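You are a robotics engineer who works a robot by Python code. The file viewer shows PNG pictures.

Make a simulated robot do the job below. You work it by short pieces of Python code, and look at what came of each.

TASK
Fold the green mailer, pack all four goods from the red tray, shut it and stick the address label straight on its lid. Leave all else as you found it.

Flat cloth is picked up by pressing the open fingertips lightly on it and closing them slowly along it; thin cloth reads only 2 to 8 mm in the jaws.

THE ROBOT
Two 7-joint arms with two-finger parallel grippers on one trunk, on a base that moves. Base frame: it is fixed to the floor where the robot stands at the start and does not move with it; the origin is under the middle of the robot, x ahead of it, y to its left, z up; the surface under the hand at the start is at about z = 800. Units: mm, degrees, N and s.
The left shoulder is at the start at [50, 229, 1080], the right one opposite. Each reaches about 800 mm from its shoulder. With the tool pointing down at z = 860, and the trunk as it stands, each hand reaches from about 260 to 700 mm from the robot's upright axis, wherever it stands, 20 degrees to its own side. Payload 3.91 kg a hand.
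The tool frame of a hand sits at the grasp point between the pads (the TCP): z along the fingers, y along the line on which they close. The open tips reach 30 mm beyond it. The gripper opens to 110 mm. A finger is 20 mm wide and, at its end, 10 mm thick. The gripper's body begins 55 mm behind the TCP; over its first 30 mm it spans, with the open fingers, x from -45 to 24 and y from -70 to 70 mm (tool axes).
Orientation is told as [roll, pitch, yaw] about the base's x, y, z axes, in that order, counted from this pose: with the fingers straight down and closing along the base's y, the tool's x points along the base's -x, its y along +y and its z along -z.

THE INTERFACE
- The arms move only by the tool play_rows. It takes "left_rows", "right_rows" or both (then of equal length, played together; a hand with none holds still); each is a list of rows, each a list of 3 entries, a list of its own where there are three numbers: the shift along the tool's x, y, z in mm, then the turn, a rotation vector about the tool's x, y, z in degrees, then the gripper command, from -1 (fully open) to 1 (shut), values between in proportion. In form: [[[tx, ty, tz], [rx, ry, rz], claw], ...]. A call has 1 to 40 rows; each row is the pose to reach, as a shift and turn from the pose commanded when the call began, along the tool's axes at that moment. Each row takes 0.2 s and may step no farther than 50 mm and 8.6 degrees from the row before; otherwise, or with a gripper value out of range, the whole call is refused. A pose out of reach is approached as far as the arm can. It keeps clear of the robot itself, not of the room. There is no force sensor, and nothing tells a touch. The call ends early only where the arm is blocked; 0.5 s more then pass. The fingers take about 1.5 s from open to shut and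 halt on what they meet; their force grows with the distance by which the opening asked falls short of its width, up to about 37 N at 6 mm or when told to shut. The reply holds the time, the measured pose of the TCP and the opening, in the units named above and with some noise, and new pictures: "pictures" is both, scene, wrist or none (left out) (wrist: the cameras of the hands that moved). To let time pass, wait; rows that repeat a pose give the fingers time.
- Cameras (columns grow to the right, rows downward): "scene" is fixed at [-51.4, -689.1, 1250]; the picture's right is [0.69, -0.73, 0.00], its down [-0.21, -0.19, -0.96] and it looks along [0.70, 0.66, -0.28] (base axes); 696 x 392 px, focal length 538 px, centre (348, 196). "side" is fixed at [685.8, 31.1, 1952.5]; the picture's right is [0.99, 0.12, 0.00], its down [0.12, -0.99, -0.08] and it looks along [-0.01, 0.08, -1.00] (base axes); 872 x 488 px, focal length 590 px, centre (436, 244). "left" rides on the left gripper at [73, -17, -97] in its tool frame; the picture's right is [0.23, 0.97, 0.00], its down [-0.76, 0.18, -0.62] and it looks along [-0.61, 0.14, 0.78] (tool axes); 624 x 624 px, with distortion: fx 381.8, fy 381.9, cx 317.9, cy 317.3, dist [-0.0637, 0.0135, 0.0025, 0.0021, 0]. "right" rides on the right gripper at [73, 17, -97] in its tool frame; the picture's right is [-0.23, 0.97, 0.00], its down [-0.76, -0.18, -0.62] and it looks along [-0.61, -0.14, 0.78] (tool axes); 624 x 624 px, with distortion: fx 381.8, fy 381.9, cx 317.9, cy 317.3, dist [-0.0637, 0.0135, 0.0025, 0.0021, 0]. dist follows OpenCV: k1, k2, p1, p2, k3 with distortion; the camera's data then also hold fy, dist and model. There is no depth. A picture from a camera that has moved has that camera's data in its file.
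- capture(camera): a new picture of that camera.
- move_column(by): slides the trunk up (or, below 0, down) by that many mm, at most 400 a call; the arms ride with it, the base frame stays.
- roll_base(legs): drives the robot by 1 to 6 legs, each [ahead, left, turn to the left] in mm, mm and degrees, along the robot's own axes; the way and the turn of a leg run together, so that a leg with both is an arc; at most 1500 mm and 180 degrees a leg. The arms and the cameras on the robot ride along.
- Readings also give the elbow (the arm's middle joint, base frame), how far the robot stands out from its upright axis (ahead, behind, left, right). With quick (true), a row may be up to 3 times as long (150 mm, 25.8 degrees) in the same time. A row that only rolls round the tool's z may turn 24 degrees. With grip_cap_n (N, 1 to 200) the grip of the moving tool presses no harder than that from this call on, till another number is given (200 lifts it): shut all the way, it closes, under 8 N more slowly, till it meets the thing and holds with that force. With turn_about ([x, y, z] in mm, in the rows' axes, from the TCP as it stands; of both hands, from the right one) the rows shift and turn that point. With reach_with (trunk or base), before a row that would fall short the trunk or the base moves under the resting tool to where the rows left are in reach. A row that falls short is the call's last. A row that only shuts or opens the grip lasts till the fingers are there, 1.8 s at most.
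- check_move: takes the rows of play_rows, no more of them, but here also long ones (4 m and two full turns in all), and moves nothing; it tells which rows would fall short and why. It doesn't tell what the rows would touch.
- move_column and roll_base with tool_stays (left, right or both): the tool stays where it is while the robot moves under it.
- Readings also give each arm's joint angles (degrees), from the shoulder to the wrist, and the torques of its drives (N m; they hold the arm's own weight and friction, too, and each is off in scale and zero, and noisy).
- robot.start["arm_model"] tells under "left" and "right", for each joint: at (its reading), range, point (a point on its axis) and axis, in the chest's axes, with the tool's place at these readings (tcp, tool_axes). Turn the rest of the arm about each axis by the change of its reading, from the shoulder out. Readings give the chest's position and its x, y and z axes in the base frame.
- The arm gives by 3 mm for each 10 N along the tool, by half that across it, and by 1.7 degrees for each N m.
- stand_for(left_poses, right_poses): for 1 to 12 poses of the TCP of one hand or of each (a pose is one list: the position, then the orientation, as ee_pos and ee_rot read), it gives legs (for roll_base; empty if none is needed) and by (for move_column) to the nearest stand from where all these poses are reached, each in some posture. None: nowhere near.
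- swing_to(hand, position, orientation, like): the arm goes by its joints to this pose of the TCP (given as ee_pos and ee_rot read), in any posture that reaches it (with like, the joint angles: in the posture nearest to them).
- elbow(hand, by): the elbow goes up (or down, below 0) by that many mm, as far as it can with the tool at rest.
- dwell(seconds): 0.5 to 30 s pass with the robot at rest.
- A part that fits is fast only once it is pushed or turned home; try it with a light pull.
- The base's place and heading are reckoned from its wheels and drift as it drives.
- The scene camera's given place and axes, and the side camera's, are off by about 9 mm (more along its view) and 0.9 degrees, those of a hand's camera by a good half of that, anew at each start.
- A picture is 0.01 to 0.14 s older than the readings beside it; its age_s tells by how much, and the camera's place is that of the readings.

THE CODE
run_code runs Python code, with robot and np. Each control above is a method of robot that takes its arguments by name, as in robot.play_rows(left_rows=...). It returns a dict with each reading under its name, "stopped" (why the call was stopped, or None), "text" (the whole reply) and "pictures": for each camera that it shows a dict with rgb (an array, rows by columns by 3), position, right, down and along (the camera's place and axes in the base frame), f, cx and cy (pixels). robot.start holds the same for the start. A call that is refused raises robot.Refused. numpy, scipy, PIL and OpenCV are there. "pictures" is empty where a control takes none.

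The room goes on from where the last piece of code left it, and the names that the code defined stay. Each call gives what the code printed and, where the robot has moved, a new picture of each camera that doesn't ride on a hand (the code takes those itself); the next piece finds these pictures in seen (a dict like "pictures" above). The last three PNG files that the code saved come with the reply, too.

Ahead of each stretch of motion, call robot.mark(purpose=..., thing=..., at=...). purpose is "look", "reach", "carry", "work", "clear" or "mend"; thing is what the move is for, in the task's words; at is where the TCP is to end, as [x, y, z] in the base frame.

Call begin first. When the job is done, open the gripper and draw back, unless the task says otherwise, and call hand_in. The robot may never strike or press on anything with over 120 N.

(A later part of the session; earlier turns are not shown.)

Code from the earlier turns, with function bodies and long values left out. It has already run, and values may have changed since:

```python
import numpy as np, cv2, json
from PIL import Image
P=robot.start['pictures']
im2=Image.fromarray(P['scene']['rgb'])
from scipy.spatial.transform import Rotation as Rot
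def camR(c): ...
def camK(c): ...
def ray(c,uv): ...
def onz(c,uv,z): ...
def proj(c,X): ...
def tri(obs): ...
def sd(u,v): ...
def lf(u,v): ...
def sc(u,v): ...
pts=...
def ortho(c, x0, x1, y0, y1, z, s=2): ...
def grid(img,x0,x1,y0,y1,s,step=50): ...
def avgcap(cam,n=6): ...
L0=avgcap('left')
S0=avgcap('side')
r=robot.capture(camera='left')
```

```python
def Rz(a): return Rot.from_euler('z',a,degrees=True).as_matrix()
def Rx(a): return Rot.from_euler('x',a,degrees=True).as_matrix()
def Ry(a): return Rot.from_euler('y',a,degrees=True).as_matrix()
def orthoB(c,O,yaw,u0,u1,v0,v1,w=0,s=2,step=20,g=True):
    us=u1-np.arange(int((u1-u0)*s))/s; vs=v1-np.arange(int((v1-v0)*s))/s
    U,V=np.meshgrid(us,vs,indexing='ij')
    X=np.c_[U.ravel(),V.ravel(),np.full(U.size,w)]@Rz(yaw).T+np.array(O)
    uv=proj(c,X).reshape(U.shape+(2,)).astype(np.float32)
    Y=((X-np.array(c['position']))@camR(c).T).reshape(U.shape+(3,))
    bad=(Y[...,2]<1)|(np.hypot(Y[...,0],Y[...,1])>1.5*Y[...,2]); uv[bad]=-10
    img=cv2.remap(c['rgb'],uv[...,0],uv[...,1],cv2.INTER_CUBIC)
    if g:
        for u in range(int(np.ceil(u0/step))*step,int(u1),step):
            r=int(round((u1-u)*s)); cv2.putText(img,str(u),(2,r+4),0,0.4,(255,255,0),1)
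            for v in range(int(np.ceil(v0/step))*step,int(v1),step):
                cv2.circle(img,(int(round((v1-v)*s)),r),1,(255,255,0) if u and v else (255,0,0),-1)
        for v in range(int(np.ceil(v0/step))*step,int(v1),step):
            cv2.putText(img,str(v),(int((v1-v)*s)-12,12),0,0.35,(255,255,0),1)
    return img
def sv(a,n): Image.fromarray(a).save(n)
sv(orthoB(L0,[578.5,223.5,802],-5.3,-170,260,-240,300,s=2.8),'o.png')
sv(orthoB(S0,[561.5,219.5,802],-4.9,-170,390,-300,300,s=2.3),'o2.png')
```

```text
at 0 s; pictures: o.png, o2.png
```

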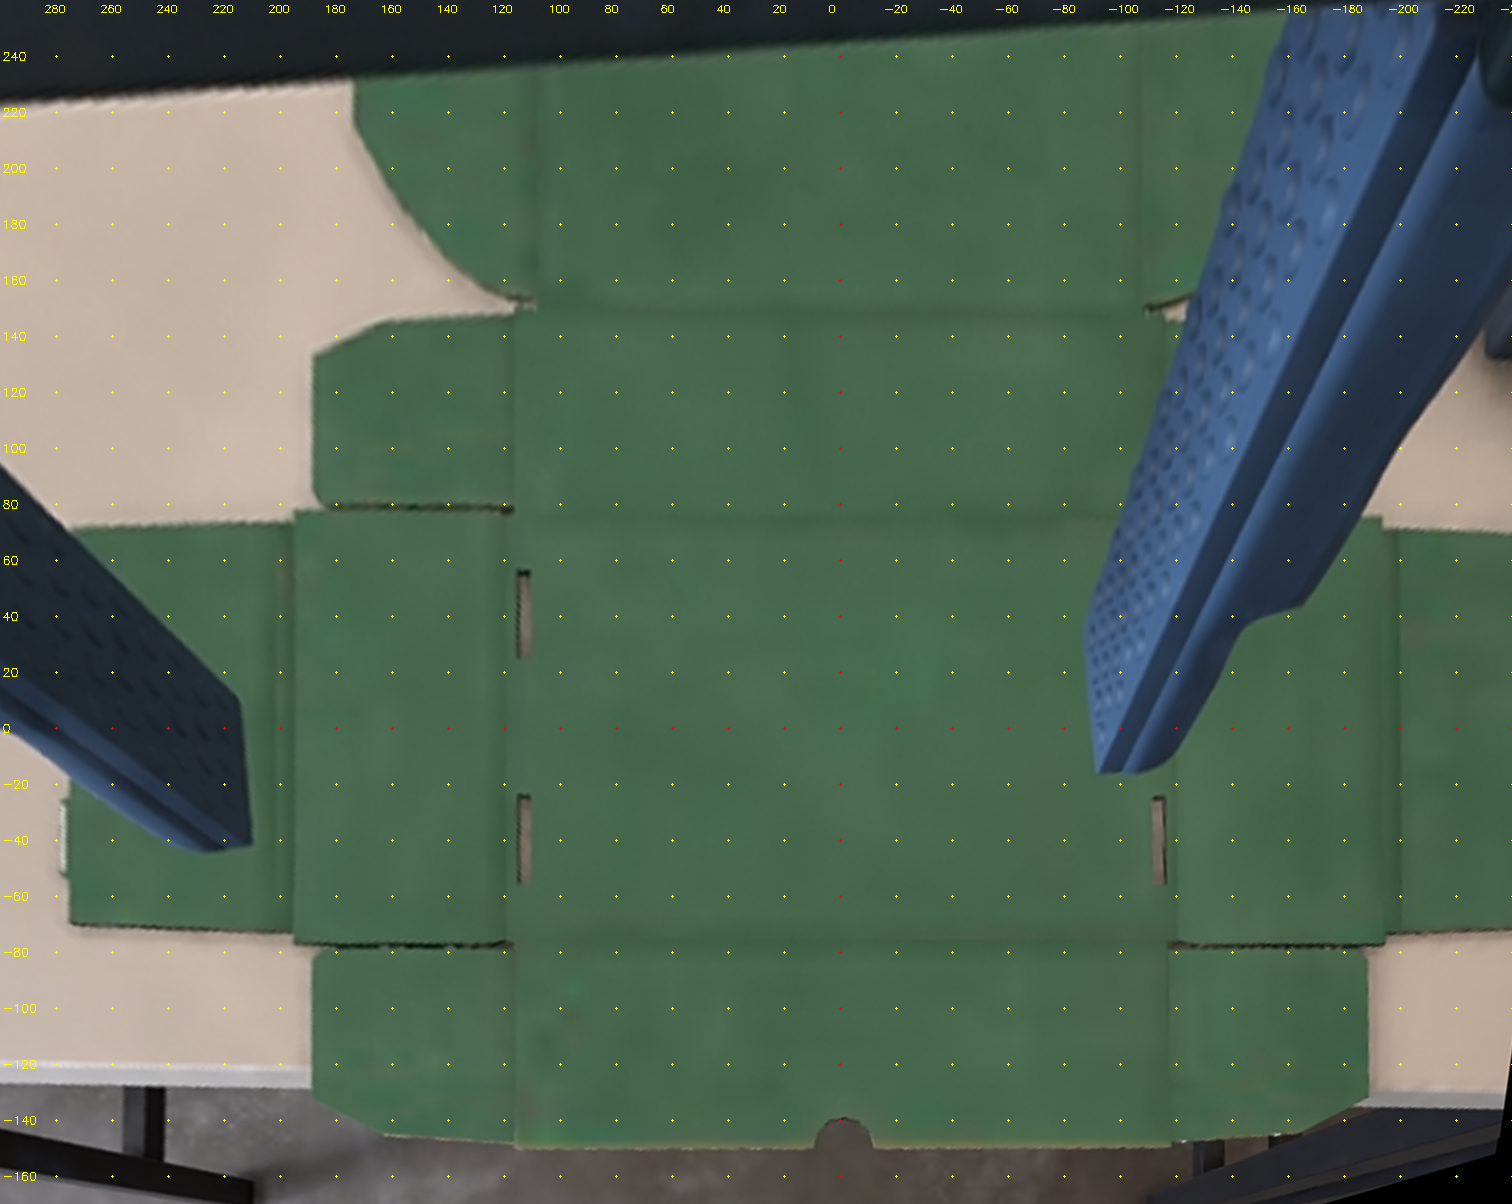

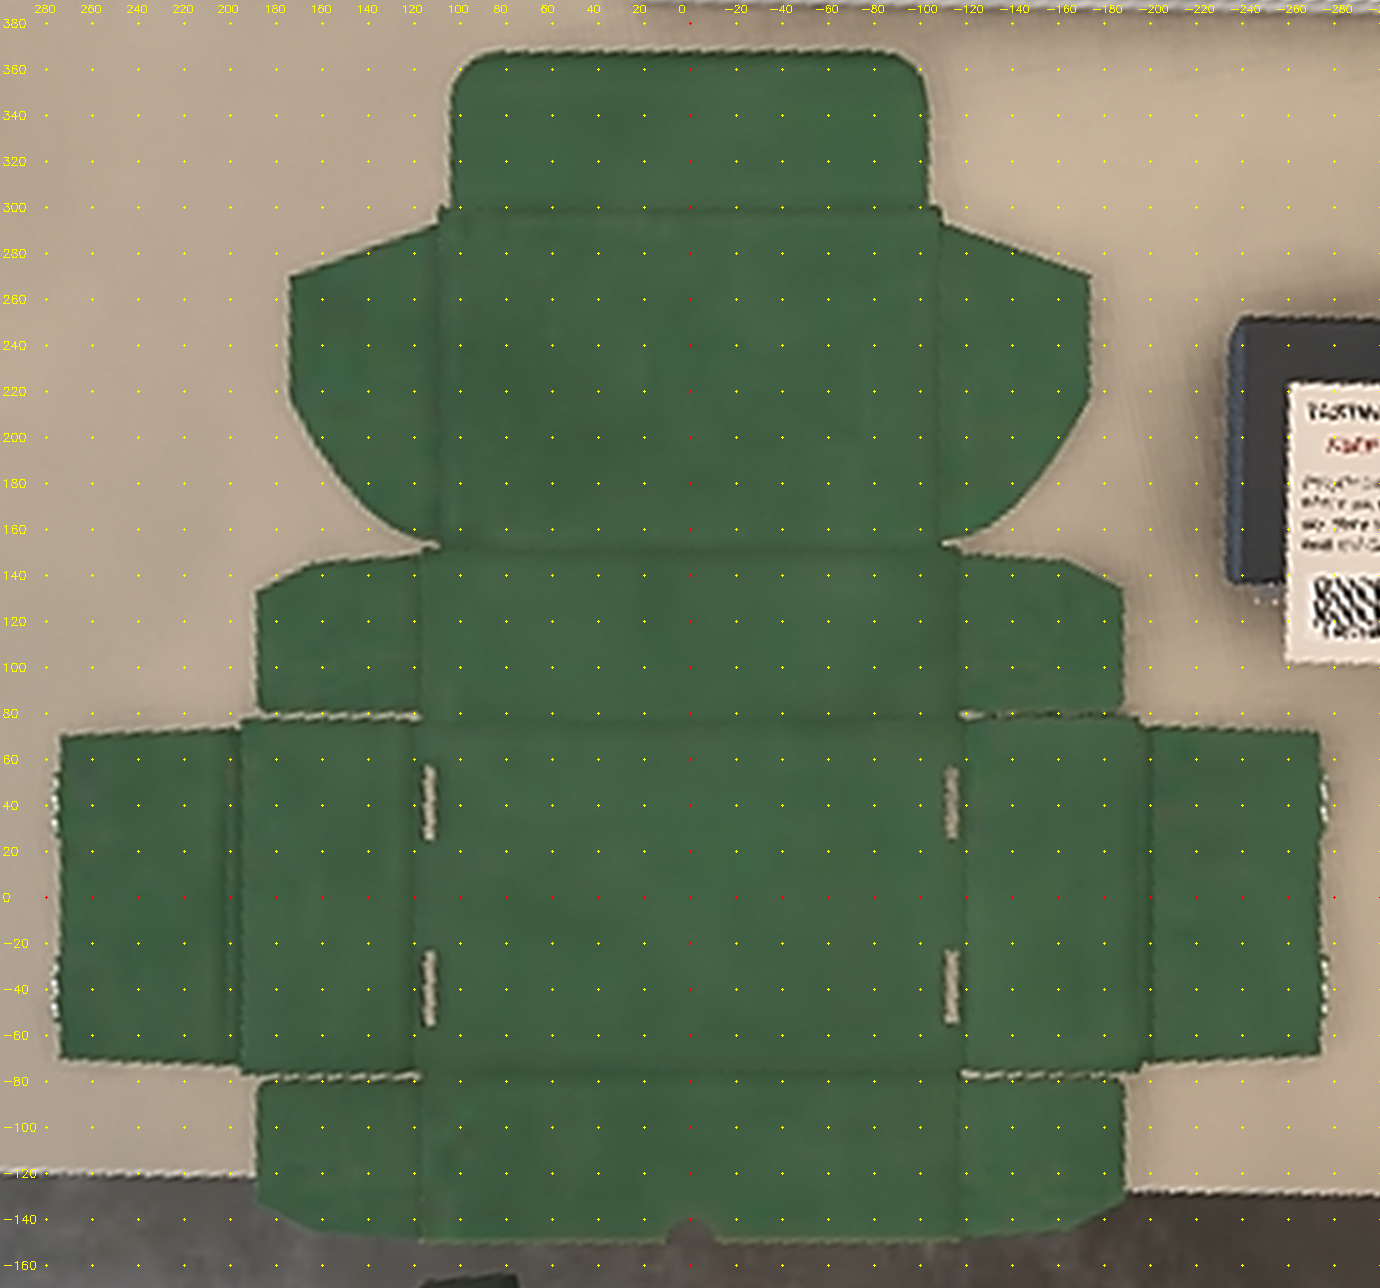

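```python
lib=r'''
from scipy.spatial.transform import Slerp
from scipy.interpolate import PchipInterpolator
R0=np.diag([-1.,1,-1])
def rpy2R(e): return Rot.from_euler('xyz',e,degrees=True).as_matrix()@R0
def R2rpy(R): return Rot.from_matrix(R@R0.T).as_euler('xyz',degrees=True)
def unit(v): v=np.array(v,float); return v/np.linalg.norm(v)
def Rzy(z,y):
    z=unit(z); y=np.array(y,float); y=unit(y-z*(y@z)); return np.c_[np.cross(y,z),y,z]
def Rzx(z,x):
    z=unit(z); x=np.array(x,float); x=unit(x-z*(x@z)); return np.c_[x,np.cross(z,x),z]
def claw(g): return float(np.clip(1-2*g/110.,-1,1))
def ang(Ra,Rb): return np.degrees(Rot.from_matrix(Ra.T@Rb).magnitude())
AM=robot.start['arm_model']
def fk(h,q):
    m=AM[h]; R=np.eye(3); t=np.zeros(3); pts=[]; axs=[]
    for i in range(7):
        p=R@np.array(m['point'][i])+t; a=R@unit(m['axis'][i]); pts.append(p); axs.append(a)
        Ri=Rot.from_rotvec(a*np.radians(q[i]-m['at'][i])).as_matrix()
        R=Ri@R; t=Ri@(t-p)+p
    Rt=np.array(m['tool_axes']).T; u,s,vt=np.linalg.svd(Rt)
    return R@np.array(m['tcp'])+t,R@(u@vt),np.array(pts),np.array(axs)
def ik(h,p,R,q0,it=60):
    q=np.array(q0,float); rg=np.array(AM[h]['range']); mid=rg.mean(1); half=(rg[:,1]-rg[:,0])/2
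    for k in range(it):
        pp,RR,pts,axs=fk(h,q)
        e=np.r_[(p-pp)/300,Rot.from_matrix(R@RR.T).as_rotvec()]
        J=np.r_[np.cross(axs,pp-pts).T/300,axs.T]
        Ji=J.T@np.linalg.inv(J@J.T+1e-3*np.eye(6))
        n=-((q-mid)/half)**5*0.15*(k<it-8)
        dq=np.degrees(Ji@e+(np.eye(7)-np.linalg.pinv(J)@J)@n)
        dq*=min(1,12/max(1e-9,np.abs(dq).max())); q=np.clip(q+dq,rg[:,0],rg[:,1])
    pp,RR,pts,axs=fk(h,q)
    return q,np.linalg.norm(p-pp),ang(R,RR),pts
def rows_from(start,poses):
    p0,Rs=start[0],start[1]
    return [[[float(x) for x in Rs.T@(p-p0)],[float(x) for x in Rot.from_matrix(Rs.T@R).as_rotvec(degrees=True)],claw(g)] for p,R,g in poses]
'''
exec(lib)
st=robot.start
CMD={h:(np.array(st[h+'_ee_pos'],float),rpy2R(st[h+'_ee_rot']),110.) for h in ('left','right')}
def relpose(Dist,voff,b): return np.array([Dist+b[0],b[1]+voff+2,800+b[2]])
def sind(a): return np.sin(np.radians(a))
def cosd(a): return np.cos(np.radians(a))
Rr=Rz(90)@R0; Rl=Rz(-90)@R0
def keyposes():
    R=[((-190,-60,120),Ry(-30)@Rr),((-155,-60,20),Ry(-40)@Rr),((-110,-60,80),Ry(-20)@Rr),((-35,-60,75),Ry(10)@Rr),((-76,-60,60),Rr),((-76,-60,110),Rx(10)@Rr)]
    Rd=Rzy((0.42,-0.72,-0.55),(0,-0.6,0.8))
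    L=[((30,80,120),Rl),((30,80,30),Rl),((150,220,130),Rd),((205,155,55),Rd),((150,155,130),Ry(-45)@Rd),((50,155,130),Ry(-90)@Rd),((10,155,130),Ry(-90)@Rd)]
    return R,L
for Dist in (410,440,470):
    R_,L_=keyposes()
    for h,K in (('right',R_),('left',L_)):
        poses=[(relpose(Dist,0,b),R,40) for b,R in K]
        r=robot.check_move(**{h+'_rows':rows_from(CMD[h],poses)})
        print(Dist,h,r['text'][:600])
        q=st[h+'_joint angles']
        if Dist==440:
          for p,R,g in poses:
            q,e,a,pts=ik(h,p-np.array([0,0,1080]),R,q); print('    ',q,round(e,1),round(a,1),pts[3]+[0,0,1080])
```

```text
410 right right hand would fall short: row 1, 2, 3, 4, 5, 6 (row 1: the arm would meet the robot's body; short by 321.0 mm and 58.0 degrees; another posture of the arm reaches the last pose; with reach_with the robot looks for a place from which the rows are in reach)
410 left every row is in reach
440 right right hand would fall short: row 1, 2, 3, 4, 5, 6 (row 1: the arm would meet the robot's body; short by 311.0 mm and 58.0 degrees; another posture of the arm reaches the last pose; with reach_with the robot looks for a place from which the rows are in reach)
     [170.  -23.  147.  144.  121.9  40.8  -4.8] 335.9 40.2 [ 116.8 -117.9 1362.3]
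     [170.  -23.  147.  144.  164.   60.8 -47. ] 484.1 56.5 [ 116.8 -117.9 1362.3]
     [170.  -23.  147.  144.  117.8  36.    6.5] 326.7 51.0 [ 116.8 -117.9 1362.3]
     [143.2 -23.  147.  117.3  60.9  56.9  65.9] 220.1 39.5 [ 237.  -117.9 1301.8]
     [153.4 -23.  147.  140.2  85.6  41.5  48.7] 251.6 56.2 [ 194.6 -117.9 1331.5]
     [158.5 -23.  147.  136.3  80.5  55.   45.4] 209.8 44.7 [ 171.9 -117.9 1343.2]
440 left every row is in reach
     [ 97.8  26.6 -94.8  93.8  96.8 -88.2 -23.2] 0.0 0.0 [ 333.7  350.  1117. ]
     [ 86.   26.3 -95.5  93.   86.  -83.  -22.9] 0.0 0.0 [ 335.9  348.5 1058.1]
     [  54.5   48.9  -43.3   84.   100.8  -59.7 -150.4] 0.0 0.0 [232.7 453.7 967.5]
     [  52.3   29.9  -39.9   66.2   89.4  -58.3 -158. ] 0.0 0.0 [277.  372.5 923.8]
     [  30.5   37.7  -27.    96.8   89.8  -29.6 -172. ] 0.2 14.1 [192.8 411.3 872.9]
     [  11.4  -15.9   26.6  103.    92.6  -77.  -172. ] 0.5 86.5 [126.8 152.8 788.8]
     [   5.9  -19.4   28.6  110.8   92.7  -80.6 -172. ] 0.5 84.8 [ 97.8 135.  787.8]
470 right right hand would fall short: row 1, 2, 3, 4, 5, 6 (row 1: the arm would meet the robot's body; short by 309.0 mm and 59.0 degrees; another posture of the arm reaches the last pose; with reach_with the robot looks for a place from which the rows are in reach)
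470 left left hand would fall short: row 5 (row 5: the arm is stretched; short by 44.0 mm and 163.0 degrees; another posture of the arm reaches the last pose; with reach_with the robot looks for a place from which the rows are in reach)
at 0 s; pictures: scene, side
```

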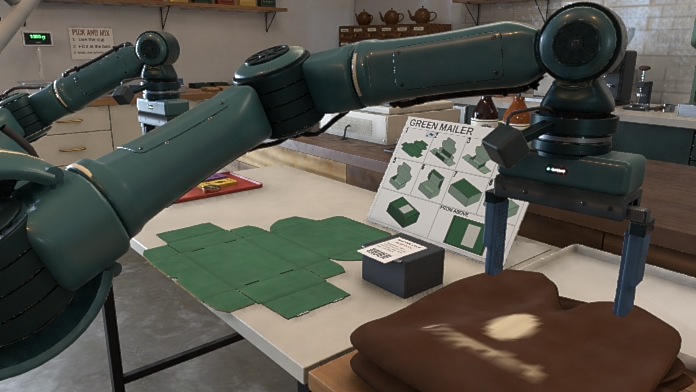

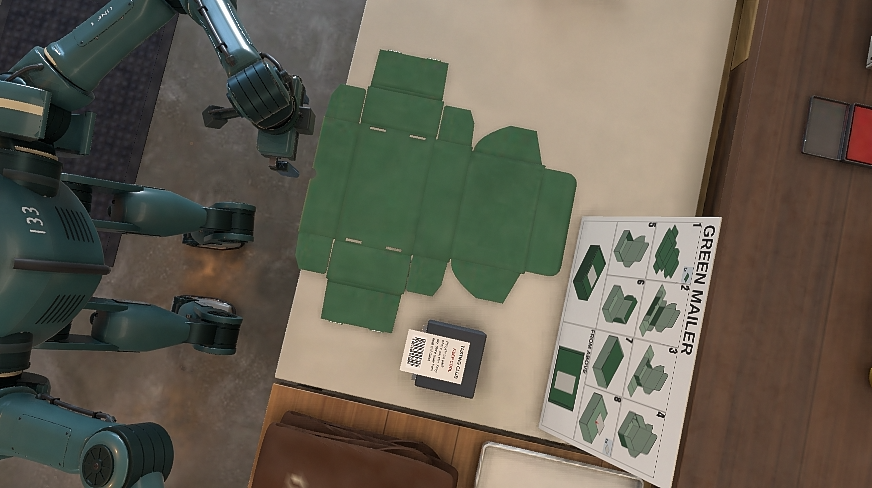

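```python
rng=np.random.default_rng(0)
def margin(h,q):
    rg=np.array(AM[h]['range']); return np.minimum(q-rg[:,0],rg[:,1]-q)
def allik(h,p,R,n=25,chest=1080):
    rg=np.array(AM[h]['range']); out=[]
    for i in range(n):
        q0=rg[:,0]+(rg[:,1]-rg[:,0])*(0.15+0.7*rng.random(7))
        q,e,a,pts=ik(h,np.array(p)-[0,0,chest],R,q0,it=70)
        if e<1 and a<0.5 and not any(np.abs(q-o[0]).max()<25 for o in out): out.append((q,pts[3]+[0,0,chest]))
    return sorted(out,key=lambda o:-margin(h,o[0]).min())
ql=np.array(st['left_joint angles'])
print(fk('left',ql)[0], fk('right',ql)[0], fk('right',ql)[2][3], R2rpy(fk('right',ql)[1]))
R_,L_=keyposes()
for b,R in [R_[1],R_[3],R_[4]]:
    print('R',b)
    for q,el in allik('right',relpose(440,0,b),R)[:4]: print('    ',q,el)
for b,R in [L_[1],L_[3],L_[5]]:
    print('L',b,R[:,0])
    for q,el in allik('left',relpose(440,0,b),R)[:4]: print('    ',q,el)
```

```text
[447.4 249.2 -31.2] [ 447.4 -249.2  -31.2] [ 265.9 -450.4   28.7] [-0.   0.1  0.1]
R (-155, -60, 20)
     [-19.4  -4.8 -48.7 142.4 -42.6 -94.2 -67. ] [ -39.9 -188.   785.5]
     [ 106.4   -2.9 -130.3  142.4 -134.6   87.9 -115.1] [ 349.8 -198.  1154.9]
     [  87.9   10.3 -120.3  142.4   36.7 -103.3   47.3] [ 357.5 -267.4 1058.9]
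R (-35, -60, 75)
     [ 93.8  24.6 -97.8  99.6 102.  -86.  -16.3] [ 339.6 -340.1 1096.3]
     [  98.9   23.7 -104.1   99.6  -73.8   81.2  162.5] [ 338.9 -335.8 1120.5]
     [ 126.2    7.  -139.7   99.6  -39.4   54.2  143.6] [ 308.7 -253.7 1250.2]
R (-76, -60, 60)
     [ 92.2  27.5 -98.  115.6  88.7 -82.8  -1.9] [ 333.9 -354.8 1088. ]
L (30, 80, 30) [-0.  1.  0.]
     [ 85.7  26.3 -95.1  93.   85.8 -83.2 -22.9] [ 335.7  348.6 1056.8]
     [ 86.4  26.3 -95.9  93.  -93.7  82.7 157.1] [ 336.1  348.4 1059.7]
     [  64.2   23.1  -66.3   93.  -113.6  103.1  152.2] [316.7 333.7 959.9]
L (205, 155, 55) [0.9 0.3 0.3]
     [ 62.5  36.8 -62.8  66.2 -72.3  47.1  19.9] [284.  400.4 968.6]
     [ 51.1  28.6 -36.7  66.2 -93.1  60.   21.9] [276.3 367.  918.1]
     [ 80.4  39.3 -96.5  66.2 -40.5  34.8   7.5] [ 298.3  410.3 1035.5]
     [  55.1   32.4  -46.7   66.2   94.8  -54.7 -158.2] [278.7 382.9 936.9]
L (50, 155, 130) [-0.3  0.3  0.9]
     [   6.3   29.7  -13.7  102.8  -30.7   35.5 -107.5] [ 99.2 378.4 812.1]
     [  54.6   59.4  -88.8  102.8 -120.2  -48.8    5. ] [192.9 485.7 979.1]
     [  12.2   42.1  -28.2  102.8   -0.1   31.8 -131.4] [117.1 429.8 852.7]
     [  4.5   9.7   3.8 102.8 -62.3  50.7 -86.6] [ 93.8 282.4 777.1]
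at 0 s; pictures: none, as the robot has not moved
```

```python
Mi=np.diag([1,-1,1.])
def mirR(R): return Mi@R@np.diag([1,-1,1.])
def chk(h,poses):
    return robot.check_move(**{h+'_rows':rows_from(CMD[h],poses)})['text']
for Dist in (400,420,440,470):
  for tilt in (30,40):
    K=[((-140,60,150),Ry(-15)@Rl),((-180,60,50),Ry(-tilt)@Rl),((-155,60,20),Ry(-tilt)@Rl),((-110,60,80),Ry(-20)@Rl),((-35,60,75),Ry(20)@Rl),((-76,60,60),Rl)]
    print(Dist,tilt,chk('left',[(relpose(Dist,0,b),R,40) for b,R in K])[:200])
for Dist in (400,420,440):
  for yawd,tl in ((0,40),(15,40),(0,55),(15,55)):
    z=np.array([sind(yawd),-cosd(yawd)*cosd(tl),-cosd(yawd)*sind(tl)])
    for sgn in (1,-1):
        Rd=Rzy(z,sgn*np.array([0,-sind(tl),cosd(tl)]))
        K=[((30,80,120),Rl),((120,200,140),Rot.from_rotvec(0.5*Rot.from_matrix(Rd@Rl.T).as_rotvec()).as_matrix()@Rl),((225,155,55),Rd),((150,155,130),Ry(-45)@Rd),((40,155,150),Ry(-90)@Rd),((5,155,140),Ry(-90)@Rd)]
        q=ql; s=''
        for b,R in K:
            q,e,a,pts=ik('left',relpose(Dist,0,b)-[0,0,1080],R,q); s+=' %d/%d'%(margin('left',q).min(),pts[3][2]+1080)
        print(Dist,yawd,tl,'cam',Rd[:,0],chk('left',[(relpose(Dist,0,b),R,40) for b,R in K])[:110],s)
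```

```text
400 30 left hand would fall short: row 2, 3, 4 (row 2: joint 4 at its end (1 is at the shoulder); short by 92.0 mm and 14.0 degrees; another posture of the arm reaches the last pose; with reach_with the robo
400 40 left hand would fall short: row 2, 3, 4 (row 2: joint 4 at its end (1 is at the shoulder); short by 95.0 mm and 24.0 degrees; another posture of the arm reaches the last pose; with reach_with the robo
420 30 left hand would fall short: row 2, 3 (row 2: joint 4 at its end (1 is at the shoulder); short by 70.0 mm and 11.0 degrees; another posture of the arm reaches the last pose; with reach_with the robot l
420 40 left hand would fall short: row 2, 3, 4 (row 2: joint 4 at its end (1 is at the shoulder); short by 80.0 mm and 20.0 degrees; another posture of the arm reaches the last pose; with reach_with the robo
440 30 left hand would fall short: row 2 (row 2: joint 4 at its end (1 is at the shoulder); short by 45.0 mm and 7.0 degrees; another posture of the arm reaches the last pose; with reach_with the robot looks
440 40 left hand would fall short: row 2, 3 (row 2: joint 4 at its end (1 is at the shoulder); short by 62.0 mm and 16.0 degrees; another posture of the arm reaches the last pose; with reach_with the robot l
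470 30 every row is in reach
470 40 left hand would fall short: row 2 (row 2: joint 4 at its end (1 is at the shoulder); short by 25.0 mm and 6.0 degrees; another posture of the arm reaches the last pose; with reach_with the robot looks
400 0 40 cam [1. 0. 0.] left hand would fall short: row 3, 4 (row 3: joint 4, 6 at its end (1 is at the shoulder); short by 65.0 mm an  27/1121 40/1063 0/973 0/921 16/964 11/952
400 0 40 cam [-1. -0.  0.] every row is in reach  27/1121 23/1075 31/984 44/938 16/897 11/881
400 15 40 cam [1.  0.2 0.2] every row is in reach  27/1121 41/1068 11/940 0/933 0/769 0/771
400 15 40 cam [-1.  -0.2 -0.2] every row is in reach  27/1121 30/1064 51/957 38/929 22/785 17/781
400 0 55 cam [1. 0. 0.] left hand would fall short: row 3, 4, 5 (row 3: the arm is stretched; short by 42.0 mm and 88.0 degrees; anoth  27/1121 34/1080 7/1000 27/1018 9/956 4/967
400 0 55 cam [-1.  0. -0.] every row is in reach  27/1121 24/1090 33/1010 36/995 9/920 4/915
400 15 55 cam [1.  0.1 0.2] every row is in reach  27/1121 38/1083 20/986 30/1014 15/839 11/826
400 15 55 cam [-1.  -0.1 -0.2] every row is in reach  27/1121 30/1079 51/994 30/978 15/837 11/835
420 0 40 cam [1. 0. 0.] left hand would fall short: row 3, 4 (row 3: joint 4 at its end (1 is at the shoulder); short by 72.0 mm and 1  27/1119 39/1062 0/1004 0/920 0/858 0/855
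420 0 40 cam [-1. -0.  0.] every row is in reach  27/1119 21/1076 17/1009 49/929 20/881 14/868
420 15 40 cam [1.  0.2 0.2] every row is in reach  27/1119 44/1067 7/948 0/920 0/770 0/769
420 15 40 cam [-1.  -0.2 -0.2] every row is in reach  27/1119 28/1064 49/962 43/917 26/785 21/779
420 0 55 cam [1. 0. 0.] left hand would fall short: row 3, 4 (row 3: the arm is stretched; short by 62.0 mm and 134.0 degrees; another  27/1119 34/1079 0/1015 23/1015 12/948 7/958
420 0 55 cam [-1.  0. -0.] every row is in reach  27/1119 23/1090 27/1020 41/988 12/910 7/904
420 15 55 cam [1.  0.1 0.2] every row is in reach  27/1119 38/1082 15/988 35/1018 18/838 14/828
420 15 55 cam [-1.  -0.1 -0.2] every row is in reach  27/1119 29/1079 49/995 35/974 18/837 14/833
440 0 40 cam [1. 0. 0.] left hand would fall short: row 3, 4 (row 3: joint 4 at its end (1 is at the shoulder); short by 79.0 mm and 1  26/1116 38/1060 0/1019 0/922 0/849 0/848
440 0 40 cam [-1. -0.  0.] left hand would fall short: row 3 (row 3: the arm is stretched; short by 33.0 mm and 12.0 degrees; another pos  26/1116 19/1077 12/1021 55/947 24/879 18/863
440 15 40 cam [1.  0.2 0.2] every row is in reach  26/1116 43/1065 2/961 0/911 0/772 0/769
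440 15 40 cam [-1.  -0.2 -0.2] every row is in reach  26/1116 27/1065 42/970 48/908 30/786 24/778
440 0 55 cam [1. 0. 0.] left hand would fall short: row 3, 4 (row 3: the arm is stretched; short by 73.0 mm and 158.0 degrees; another  26/1116 33/1078 0/1052 0/1354 0/1357 0/1357
440 0 55 cam [-1.  0. -0.] left hand would fall short: row 3 (row 3: the arm is stretched; short by 17.0 mm and 5.0 degrees; another post  26/1116 21/1090 14/1034 46/985 16/904 10/897
440 15 55 cam [1.  0.1 0.2] every row is in reach  26/1116 38/1081 11/993 40/1023 22/838 17/828
440 15 55 cam [-1.  -0.1 -0.2] every row is in reach  26/1116 28/1079 47/999 40/970 22/837 17/833
at 0 s; pictures: scene, side
```

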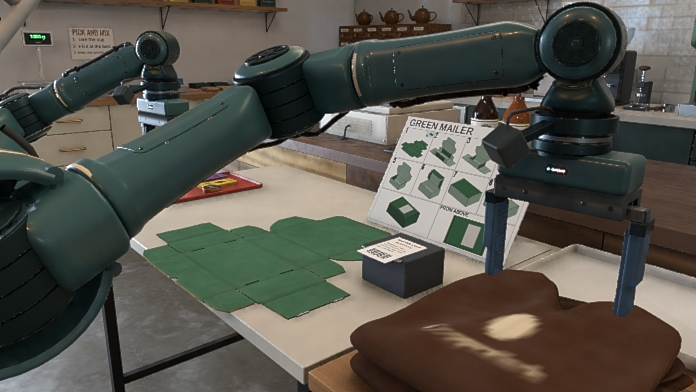

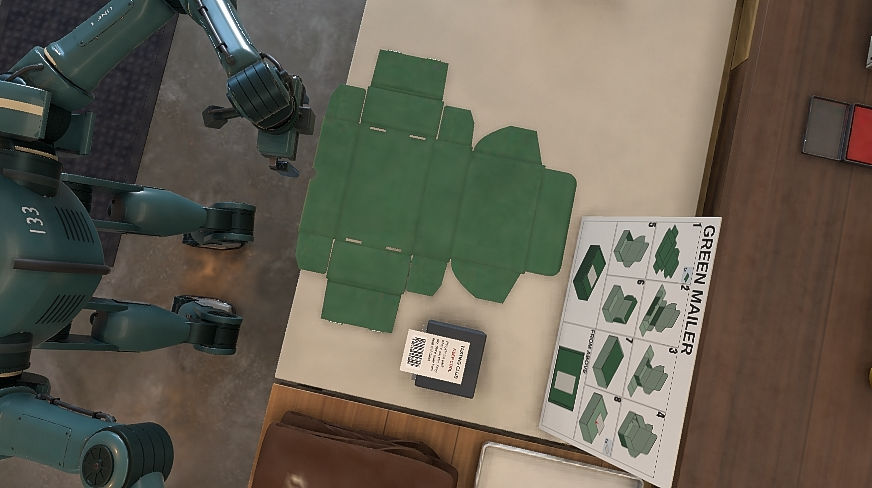

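```python
for Dist in (440,455):
 for up in (60,100):
  for tilt in (35,45):
    K=[((-140,60,150),Ry(-15)@Rl),((-175,60,40),Ry(-tilt)@Rl),((-155,60,20),Ry(-tilt)@Rl),((-110,60,80),Ry(-20)@Rl),((-35,60,75),Ry(30)@Rl),((-76,60,60),Rl)]
    print(Dist,up,tilt,chk('left',[(relpose(Dist,0,b)-[0,0,up],R,40) for b,R in K])[:130])
  yawd,tl=12,45
  z=np.array([sind(yawd),-cosd(yawd)*cosd(tl),-cosd(yawd)*sind(tl)])
  Rd=Rzy(z,-np.array([0,-sind(tl),cosd(tl)]))
  K=[((30,80,120),Rl),((120,200,140),Rot.from_rotvec(0.5*Rot.from_matrix(Rd@Rl.T).as_rotvec()).as_matrix()@Rl),((225,165,45),Rd),((150,155,130),Ry(-45)@Rd),((40,155,150),Ry(-90)@Rd),((5,155,140),Ry(-90)@Rd)]
  print('   lid',chk('left',[(relpose(Dist,0,b)-[0,0,up],R,40) for b,R in K])[:110])
```

```text
440 60 35 left hand would fall short: row 2 (row 2: the arm would meet the robot's body; short by 8.0 mm and 1.0 degrees; another posture of
440 60 45 left hand would fall short: row 2, 3 (row 2: the arm would meet the robot's body; short by 34.0 mm and 9.0 degrees; another postur
   lid every row is in reach
440 100 35 every row is in reach
440 100 45 left hand would fall short: row 2, 3 (row 2: the arm would meet the robot's body; short by 34.0 mm and 9.0 degrees; another postur
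   lid left hand would fall short: row 3 (row 3: the arm is stretched; short by 6.0 mm and 2.0 degrees; another postu
455 60 35 every row is in reach
455 60 45 left hand would fall short: row 2 (row 2: the arm would meet the robot's body; short by 18.0 mm and 5.0 degrees; another posture o
   lid left hand would fall short: row 3 (row 3: the arm is stretched; short by 11.0 mm and 4.0 degrees; another post
455 100 35 every row is in reach
455 100 45 every row is in reach
   lid left hand would fall short: row 3 (row 3: the arm is stretched; short by 32.0 mm and 12.0 degrees; another pos
at 0 s; pictures: scene, side
```

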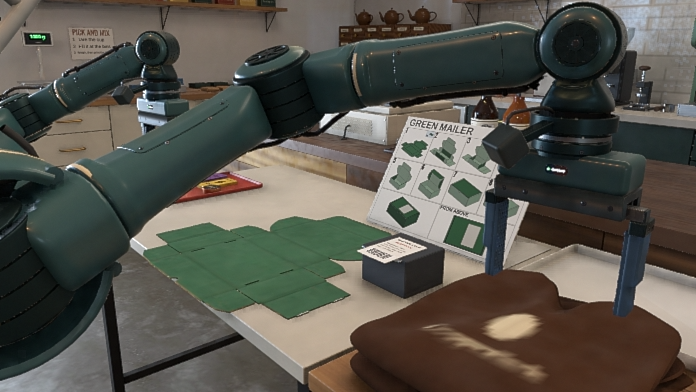

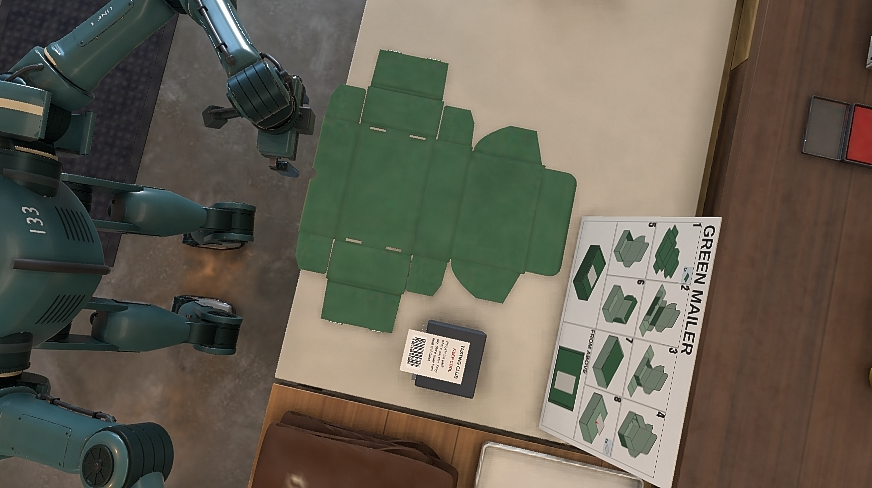

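```python
robot.mark(purpose='reach',thing='green mailer',at=[595,470,1130])
r=robot.roll_base(legs=[[115,264,-5.2]]); print(r['stopped'],r['robot x, y, heading'])
r=robot.move_column(by=80); print(r['text'])
L1=avgcap('left',2); R1=avgcap('right',2)
sv(np.hstack([L1['rgb'],R1['rgb']]),'h.png')
```

```text
None [125.5, 258.1, -5.2]
time_s: 4.6
left_ee_pos: [595.5, 469.1, 1128.4]
left_ee_rot: [-0.1, 0.1, -5.3]
left_finger_gap: 109.8
left_joint angles: [95.3, 49.0, -68.0, 98.6, 98.0, -115.2, 52.2]
left_joint torques: [16.77, -1.08, 8.06, -0.6, 0.13, -0.04, 0.04]
left_elbow: [432.8, 685.0, 1188.7]
right_ee_pos: [496.4, -285.2, 1140.9]
right_ee_rot: [0.0, 0.0, -5.3]
right_finger_gap: 110.3
right_joint angles: [112.0, -4.3, 86.5, 79.6, 69.1, 98.7, 102.4]
right_joint torques: [13.84, -2.2, -5.96, -1.38, -0.2, 0.0, 0.15]
right_elbow: [439.7, 5.6, 1277.8]
trunk travel left (down, up): [-380.0, 123.0]
robot x, y, heading: [125.6, 258.4, -5.2]
stands out: [496.0, 295.0, 521.0, 580.0]
chest position: [125.8, 262.1, 1160.6]
chest axes: [[0.9957, -0.0926, -0.0002], [0.0926, 0.9957, 0.0001], [0.0002, -0.0001, 1.0]]
at 5 s; pictures: scene, side, h.png
```

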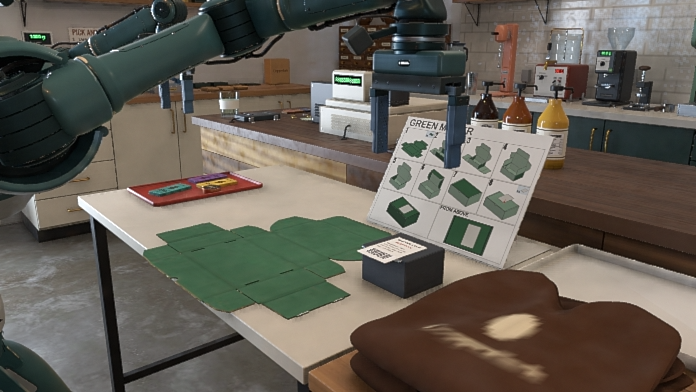

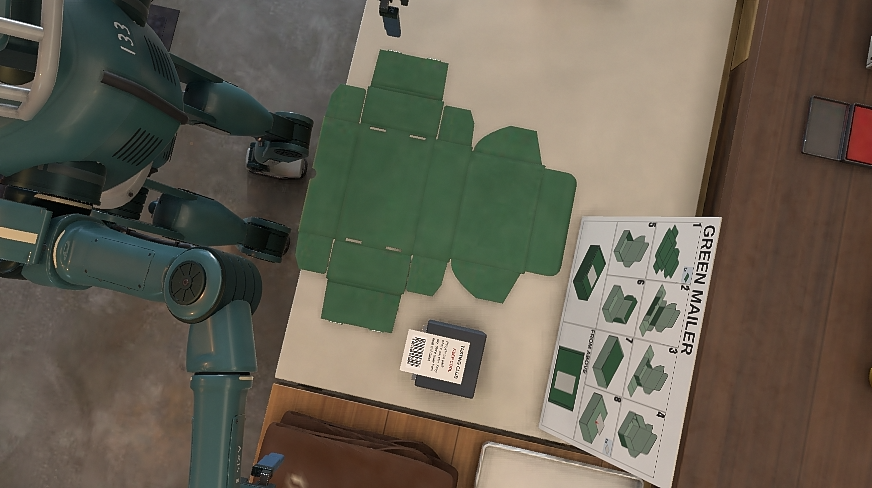

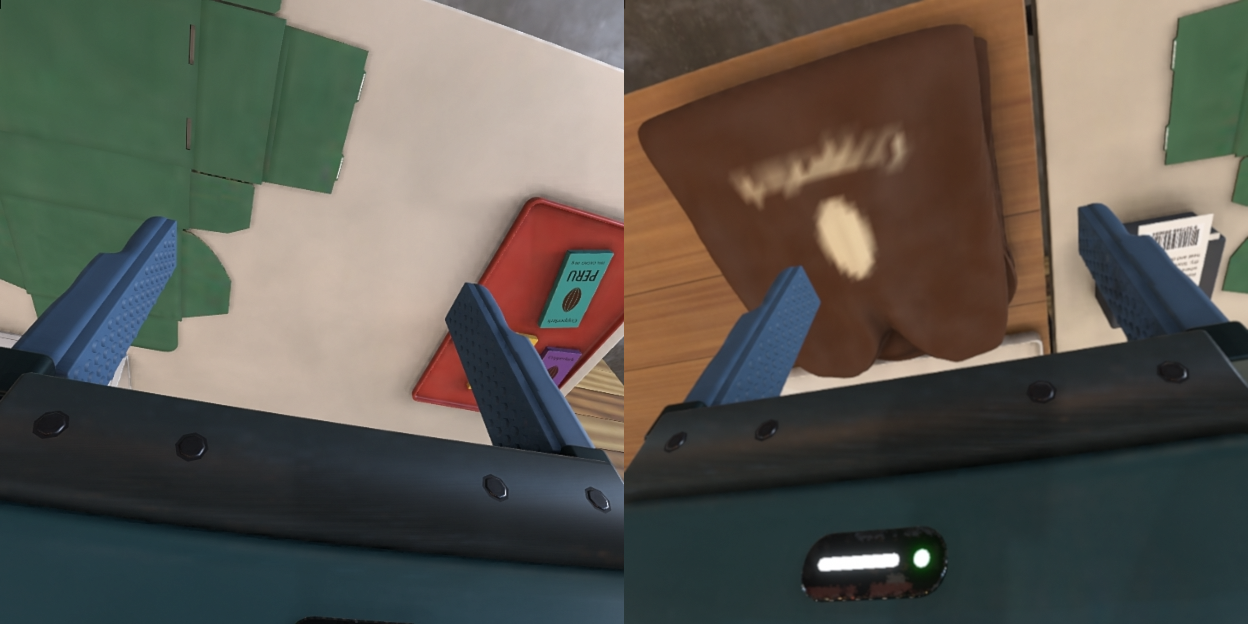

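```python
lib2=r'''
LAST={}
def sync(r,hands=('left','right')):
    for h in hands: CMD[h]=(np.array(r[h+'_ee_pos'],float),rpy2R(r[h+'_ee_rot']),CMD[h][2])
def dense(start,wps,v,w,gs=14.,smooth=True):
    W=[start]+list(wps)
    c=[max(np.linalg.norm(b[0]-a[0])/v,ang(a[1],b[1])/w,abs(b[2]-a[2])/gs,1e-3) for a,b in zip(W,W[1:])]
    t=np.r_[0,np.cumsum(c)]
    Pp=np.array([x[0] for x in W]); G=np.array([x[2] for x in W])
    if smooth and len(W)>2:
        Rb=Rz(BOX['yaw']); f0=PchipInterpolator(t,Pp@Rb); f=lambda s: Rb@f0(s)
    else: f=lambda s: np.array([np.interp(s,t,Pp[:,i]) for i in range(3)])
    sl=Slerp(t,Rot.from_matrix([x[1] for x in W]))
    return t[-1],lambda s:(f(s*t[-1]),sl(min(t[-1],s*t[-1])).as_matrix(),float(np.interp(s*t[-1],t,G)))
def plan(left=None,right=None,v=35.,w=7.,smooth=True,start=None):
    start=start or CMD
    D={h:dense(start[h],x,v,w,smooth=smooth) for h,x in (('left',left),('right',right)) if x}
    N=max(1,int(np.ceil(max(d[0] for d in D.values()))))
    while True:
        wt=np.ones(N)
        if N>3: wt=np.r_[0.5,np.ones(N-1),0.5]
        s=np.cumsum(wt)/wt.sum(); s[-1]=1
        out={h:[D[h][1](x) for x in s] for h in D}
        if all(np.linalg.norm(a[0]-b[0])<49 and ang(a[1],b[1])<8.5 for h in out for a,b in zip([start[h]]+out[h],out[h])): return out
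        N+=1
def status(r,hands=('left','right')):
    for h in hands:
        p=np.array(r[h+'_ee_pos']); R=rpy2R(r[h+'_ee_rot'])
        print(' ',h,'box',toB(p),'err',Rz(BOX['yaw']).T@(p-CMD[h][0]),'rot',Rz(BOX['yaw']).T@Rot.from_matrix(R@CMD[h][1].T).as_rotvec(degrees=True),'gap',r[h+'_finger_gap'],'q',np.round(r[h+'_joint angles']).astype(int).tolist(),'tau',r[h+'_joint torques'])
def run(pl,quiet=False,**kw):
    N=len(next(iter(pl.values()))); i=0
    while i<N:
        j=min(N,i+40)
        r=robot.play_rows(**{h+'_rows':rows_from(CMD[h],pl[h][i:j]) for h in pl},**kw)
        LAST['r']=r
        extra=[l for l in r['text'].split('\n') if not l.startswith(('left_','right_','time_s','trunk','robot x','stands','chest'))]
        if extra: print('TEXT',extra)
        if r['stopped']:
            print('STOPPED',r['stopped']); 
            for h in pl: CMD[h]=(CMD[h][0],CMD[h][1],pl[h][j-1][2])
            sync(r,list(pl)); status(r); return r
        for h in pl: CMD[h]=pl[h][j-1]
        i=j
    if not quiet: print('t',r['time_s']); status(r,list(pl))
    return r
def check(pl):
    for h in pl:
        P_=pl[h]; idx=np.unique(np.linspace(0,len(P_)-1,min(40,len(P_))).round().astype(int))
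        t=robot.check_move(**{h+'_rows':rows_from(CMD[h],[P_[i] for i in idx])})['text']
        if 'every row' not in t: print(h,len(P_),t); return False
    return True
def go(left=None,right=None,v=35.,w=7.,smooth=True,**kw):
    pl=plan(left,right,v,w,smooth)
    assert check(pl),'not in reach'
    return run(pl,**kw)
def B(b): return BOX['O']+Rz(BOX['yaw'])@np.array(b,float)
def toB(p): return (np.array(p,float)-BOX['O'])@Rz(BOX['yaw'])
def W(b,R,g): return (B(b),Rz(BOX['yaw'])@R,float(g))
def Wt(tip,R,g,loc=(0,0,30)):   # pose that puts the tool point loc at the box point tip
    return W(np.array(tip,float)-R@np.array(loc,float),R,g)
def mark(purpose,thing,pose): robot.mark(purpose=purpose,thing=thing,at=[float(round(x,1)) for x in pose[0]])
def cap(cam): return robot.capture(camera=cam)['pictures'][cam]
'''
exec(lib2)
BOX={'O':np.array([578.,223.5,800.]),'yaw':-5.3}
sync(r)
tR=W((-130,-130,190),Ry(-10)@Rr,110)
q,e,a,pts=ik('right',Rz(5.2)@(tR[0]-np.array(r['chest position'])),Rz(5.2)@tR[1],[92,27,-98,115,88,-82,-2]); print(q,e,a)
mark('reach','green mailer',tR)
r=robot.swing_to(hand='right',position=tR[0].tolist(),orientation=R2rpy(tR[1]).tolist(),like=q.tolist())
print(r['stopped']); CMD['right']=tR; status(r)
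R2=avgcap('right',3)
tL=W((30,95,150),Rl,60)
mark('reach','green mailer',tL)
r=go(left=[tL])
L2=avgcap('left',3)
sv(np.hstack([L2['rgb'],R2['rgb']]),'h.png')
```

```text
[102.   43.1 -98.2 136.8  86.1 -84.3   3.9] 6.569350905082399e-13 5.763263723768234e-14
None
  left box [ -5.4 246.1 328.8] err [-0.1 -0.1  0.4] rot [0. 0. 0.] gap 109.8 q [95, 49, -68, 99, 98, -115, 52] tau [16.7, -0.31, 7.82, -0.6, 0.09, -0.04, 0.01]
  right box [-129.7 -129.8  191.1] err [0.3 0.2 1.1] rot [ 0.1 -0.  -0.1] gap 110.3 q [101, 43, -98, 137, 85, -85, 4] tau [10.52, -1.52, 5.26, 0.16, -0.17, -0.2, 0.14]
TEXT ["left joints allow a turn about the tool's z of: [140.0, -200.0]"]
t 15.7
  left box [ 30.6  94.1 150.4] err [ 0.6 -0.9  0.4] rot [0.1 0.  0.1] gap 60.4 q [85, 28, -86, 92, 85, -91, -26] tau [19.82, -0.46, 8.39, 0.33, 0.06, -0.05, 0.07]
at 16 s; pictures: scene, side, h.png
```

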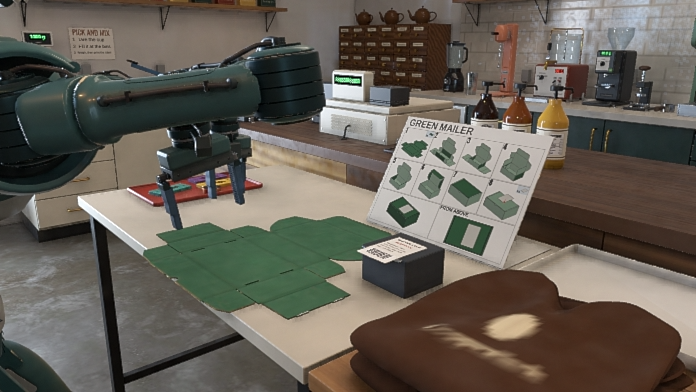

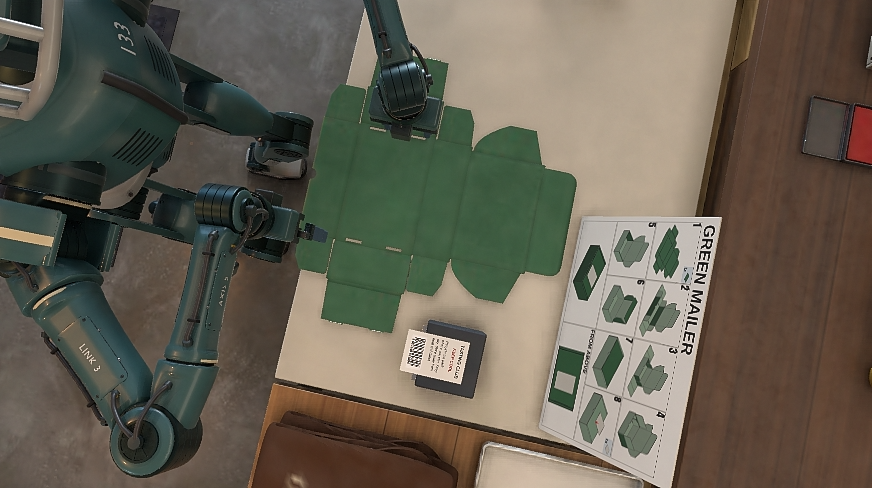

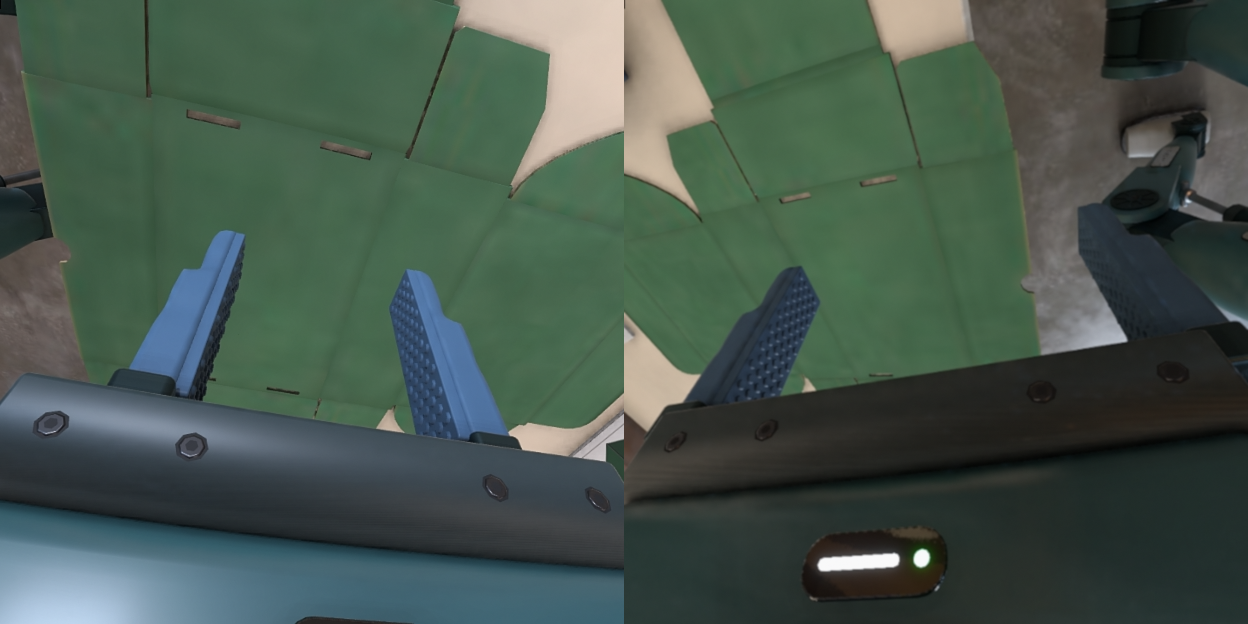

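```python
def mir(p,su=1,sv_=1): return [(su*a,sv_*b) for a,b in p]
ear=[(79,116.5),(79,184),(80.5,187),(83,188),(132,188),(145,162),(148,116.5)]
notch=[(-150+10.5*sind(a),10.5*cosd(a)) for a in range(0,181,30)]
PAN={'base':[(-76,-119.5),(76,-119.5),(76,119.5),(-76,119.5)],
'front':[(-76,116.5),(-150,116.5)]+notch+[(-150,-116.5),(-76,-116.5)],
'back':[(76,116.5),(150.5,116.5),(150.5,-116.5),(76,-116.5)],
'lid':[(150.5,108),(299,108),(299,-108),(150.5,-108)],
'tuck':[(299,103.5),(350,103),(358,100.5),(364,95),(367,85),(367,-85),(364,-95),(358,-100.5),(350,-103),(299,-103.5)]}
for n,s in (('L',1),('R',-1)):
    PAN['ef'+n]=mir(ear,-1,s); PAN['eb'+n]=mir(ear,1,s)
    PAN['side'+n]=mir([(-77,119.5),(77,119.5),(77,194.5),(-77,194.5)],1,s)
    PAN['strip'+n]=mir([(-73,194.5),(73,194.5),(73,201),(-73,201)],1,s)
    PAN['in'+n]=mir([(-73,201),(73,201),(70,274),(-70,274)],1,s)
    PAN['dust'+n]=mir([(153,108),(155,118),(162,132),(180,150),(216,174),(270,174),(292,108)],1,s)
SLOT=[mir([(25,111),(56,111),(56,115.7),(25,115.7)],a,b) for a in (1,-1) for b in (1,-1)]
def templ(u0,u1,v0,v1,s):
    img=np.zeros((int((u1-u0)*s)*4,int((v1-v0)*s)*4),np.uint8)
    f=lambda p:np.array([[((v1-b)*s*4+1.5)*16,((u1-a)*s*4+1.5)*16] for a,b in p]).round().astype(np.int32)
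    for p in PAN.values(): cv2.fillPoly(img,[f(p)],255,shift=4)
    for p in SLOT: cv2.fillPoly(img,[f(p)],0,shift=4)
    return cv2.resize(img,None,fx=.25,fy=.25,interpolation=cv2.INTER_AREA).astype(np.float32)/255
def green(img):
    a=img.astype(np.float32); return np.clip(((a[...,1]-a[...,0])/(a[...,1]+10)),0,0.35)/0.35
def match(c,O,yaw,f,h=14,sr=14,s=3):
    u,v=f
    T=cv2.GaussianBlur(templ(u-h,u+h,v-h,v+h,s),(0,0),1.5)
    im=orthoB(c,O,yaw,u-h-sr,u+h+sr,v-h-sr,v+h+sr,s=s,g=False)
    G=green(im); M=cv2.matchTemplate(G,T,cv2.TM_CCOEFF_NORMED)
    i,j=np.unravel_index(M.argmax(),M.shape)
    if min(i,j)==0 or i==M.shape[0]-1 or j==M.shape[1]-1: return None,0,None
    di=0.5*(M[i-1,j]-M[i+1,j])/(M[i-1,j]-2*M[i,j]+M[i+1,j]); dj=0.5*(M[i,j-1]-M[i,j+1])/(M[i,j-1]-2*M[i,j]+M[i,j+1])
    d=np.array([sr-(i+di)/s,sr-(j+dj)/s])
    return proj(c,Rz(yaw)@np.r_[np.array(f)+d,0]+O)[0],M[i,j],d
FE=[]
for s in (1,-1):
    for a in (1,-1): FE+=[(a*50,s*113),(a*31,s*113),(a*78,s*190),(a*70,s*274),(a*132,s*188)]
    FE+=[(153,s*115),(270,s*174),(296,s*107),(360,s*98)]
FE+=[(-145,0)]
VIEWS={'L0':L0,'L1':L1,'L2':L2,'R1':R1,'R2':R2,'S0':S0}
OBS=[]
for k,c in VIEWS.items():
    O=np.array([578,223.5,802.]) if k!='S0' else np.array([561.5,219.5,802]); yw=-5.3 if k!='S0' else -4.9
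    s=''
    for f in FE:
        uv,sc_,d=match(c,O,yw,f,h=12,sr=9)
        if uv is not None and sc_>0.8 and 5<uv[0]<c['rgb'].shape[1]-5 and 5<uv[1]<c['rgb'].shape[0]-5:
            OBS.append((k,f,uv)); s+=' %s:%.1f,%.1f'%(f,d[0],d[1])
    print(k,s)
sv(np.vstack([orthoB(L2,[578,223.5,802],-5.3,-160,220,-140,220,s=2.2),orthoB(R2,[578,223.5,802],-5.3,-160,220,-290,70,s=2.2)]),'o.png')
```

```text
L0  (50, 113):-1.0,-0.5 (31, 113):0.7,-0.6 (78, 190):1.0,-0.3 (132, 188):0.7,-0.3 (-50, 113):1.2,-0.6 (-31, 113):0.6,-0.6 (-78, 190):0.8,0.3 (-70, 274):1.5,0.9 (-132, 188):0.1,0.7 (153, 115):0.1,-0.2 (78, -190):-2.0,0.8 (-50, -113):0.6,-0.3 (-31, -113):0.3,-0.2 (-78, -190):0.2,0.5 (-132, -188):0.8,-0.1 (153, -115):-2.4,2.1 (-145, 0):1.8,-1.3
L1  (50, 113):0.5,6.7 (31, 113):0.6,6.6 (78, 190):1.2,6.4 (70, 274):0.8,5.2 (132, 188):1.0,6.6 (-50, 113):1.3,6.3 (-31, 113):1.8,6.3 (-78, 190):1.0,6.0 (-70, 274):1.1,5.3 (153, 115):1.2,8.7 (270, 174):-0.8,6.8 (296, 107):-0.2,8.0 (360, 98):-2.3,8.0
L2  (50, 113):2.5,-3.8 (31, 113):2.0,-3.8 (78, 190):3.2,-3.6 (132, 188):3.8,-3.1 (-50, 113):2.9,-4.0 (-31, 113):3.4,-4.0 (153, 115):4.1,-2.4 (50, -113):2.2,-2.5 (31, -113):5.4,-2.3 (153, -115):3.8,-3.4 (296, -107):5.9,-4.9 (360, -98):7.9,-4.6 (-145, 0):5.8,-3.7
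R1  (70, -274):1.8,-5.4 (132, -188):2.3,-4.5 (-70, -274):3.2,-6.8 (270, -174):1.6,-2.2
R2  (50, 113):-7.2,-7.5 (153, 115):-7.5,-7.6 (50, -113):-4.6,-3.4 (31, -113):-3.4,-3.6 (78, -190):-3.8,-0.9 (132, -188):-5.6,-0.7 (-50, -113):-0.8,-3.9 (-31, -113):-1.4,-3.9 (-78, -190):-0.2,-2.5 (-132, -188):1.0,-2.9 (153, -115):-6.7,-4.7 (-145, 0):0.5,-6.0
S0  (50, 113):1.4,0.3 (31, 113):-0.3,0.2 (78, 190):0.4,-0.5 (70, 274):-0.6,-1.2 (132, 188):0.3,-0.2 (-50, 113):0.0,0.2 (-31, 113):2.0,0.3 (-78, 190):0.3,-0.4 (-70, 274):1.1,-0.8 (-132, 188):-0.7,0.9 (153, 115):1.0,-0.5 (270, 174):-1.0,-0.6 (296, 107):0.3,0.4 (360, 98):-0.7,-0.3 (50, -113):1.4,-0.2 (31, -113):0.3,-0.3 (78, -190):1.3,0.9 (70, -274):0.8,1.4 (132, -188):1.3,0.8 (-50, -113):0.8,-0.3 (-31, -113):2.4,-0.3 (-78, -190):1.2,0.8 (-70, -274):2.5,1.2 (-132, -188):0.0,0.2 (153, -115):1.5,0.7 (270, -174):0.1,1.6 (296, -107):1.0,0.8 (360, -98):-0.4,1.5 (-145, 0):1.5,-0.5
at 16 s; pictures: o.png
```

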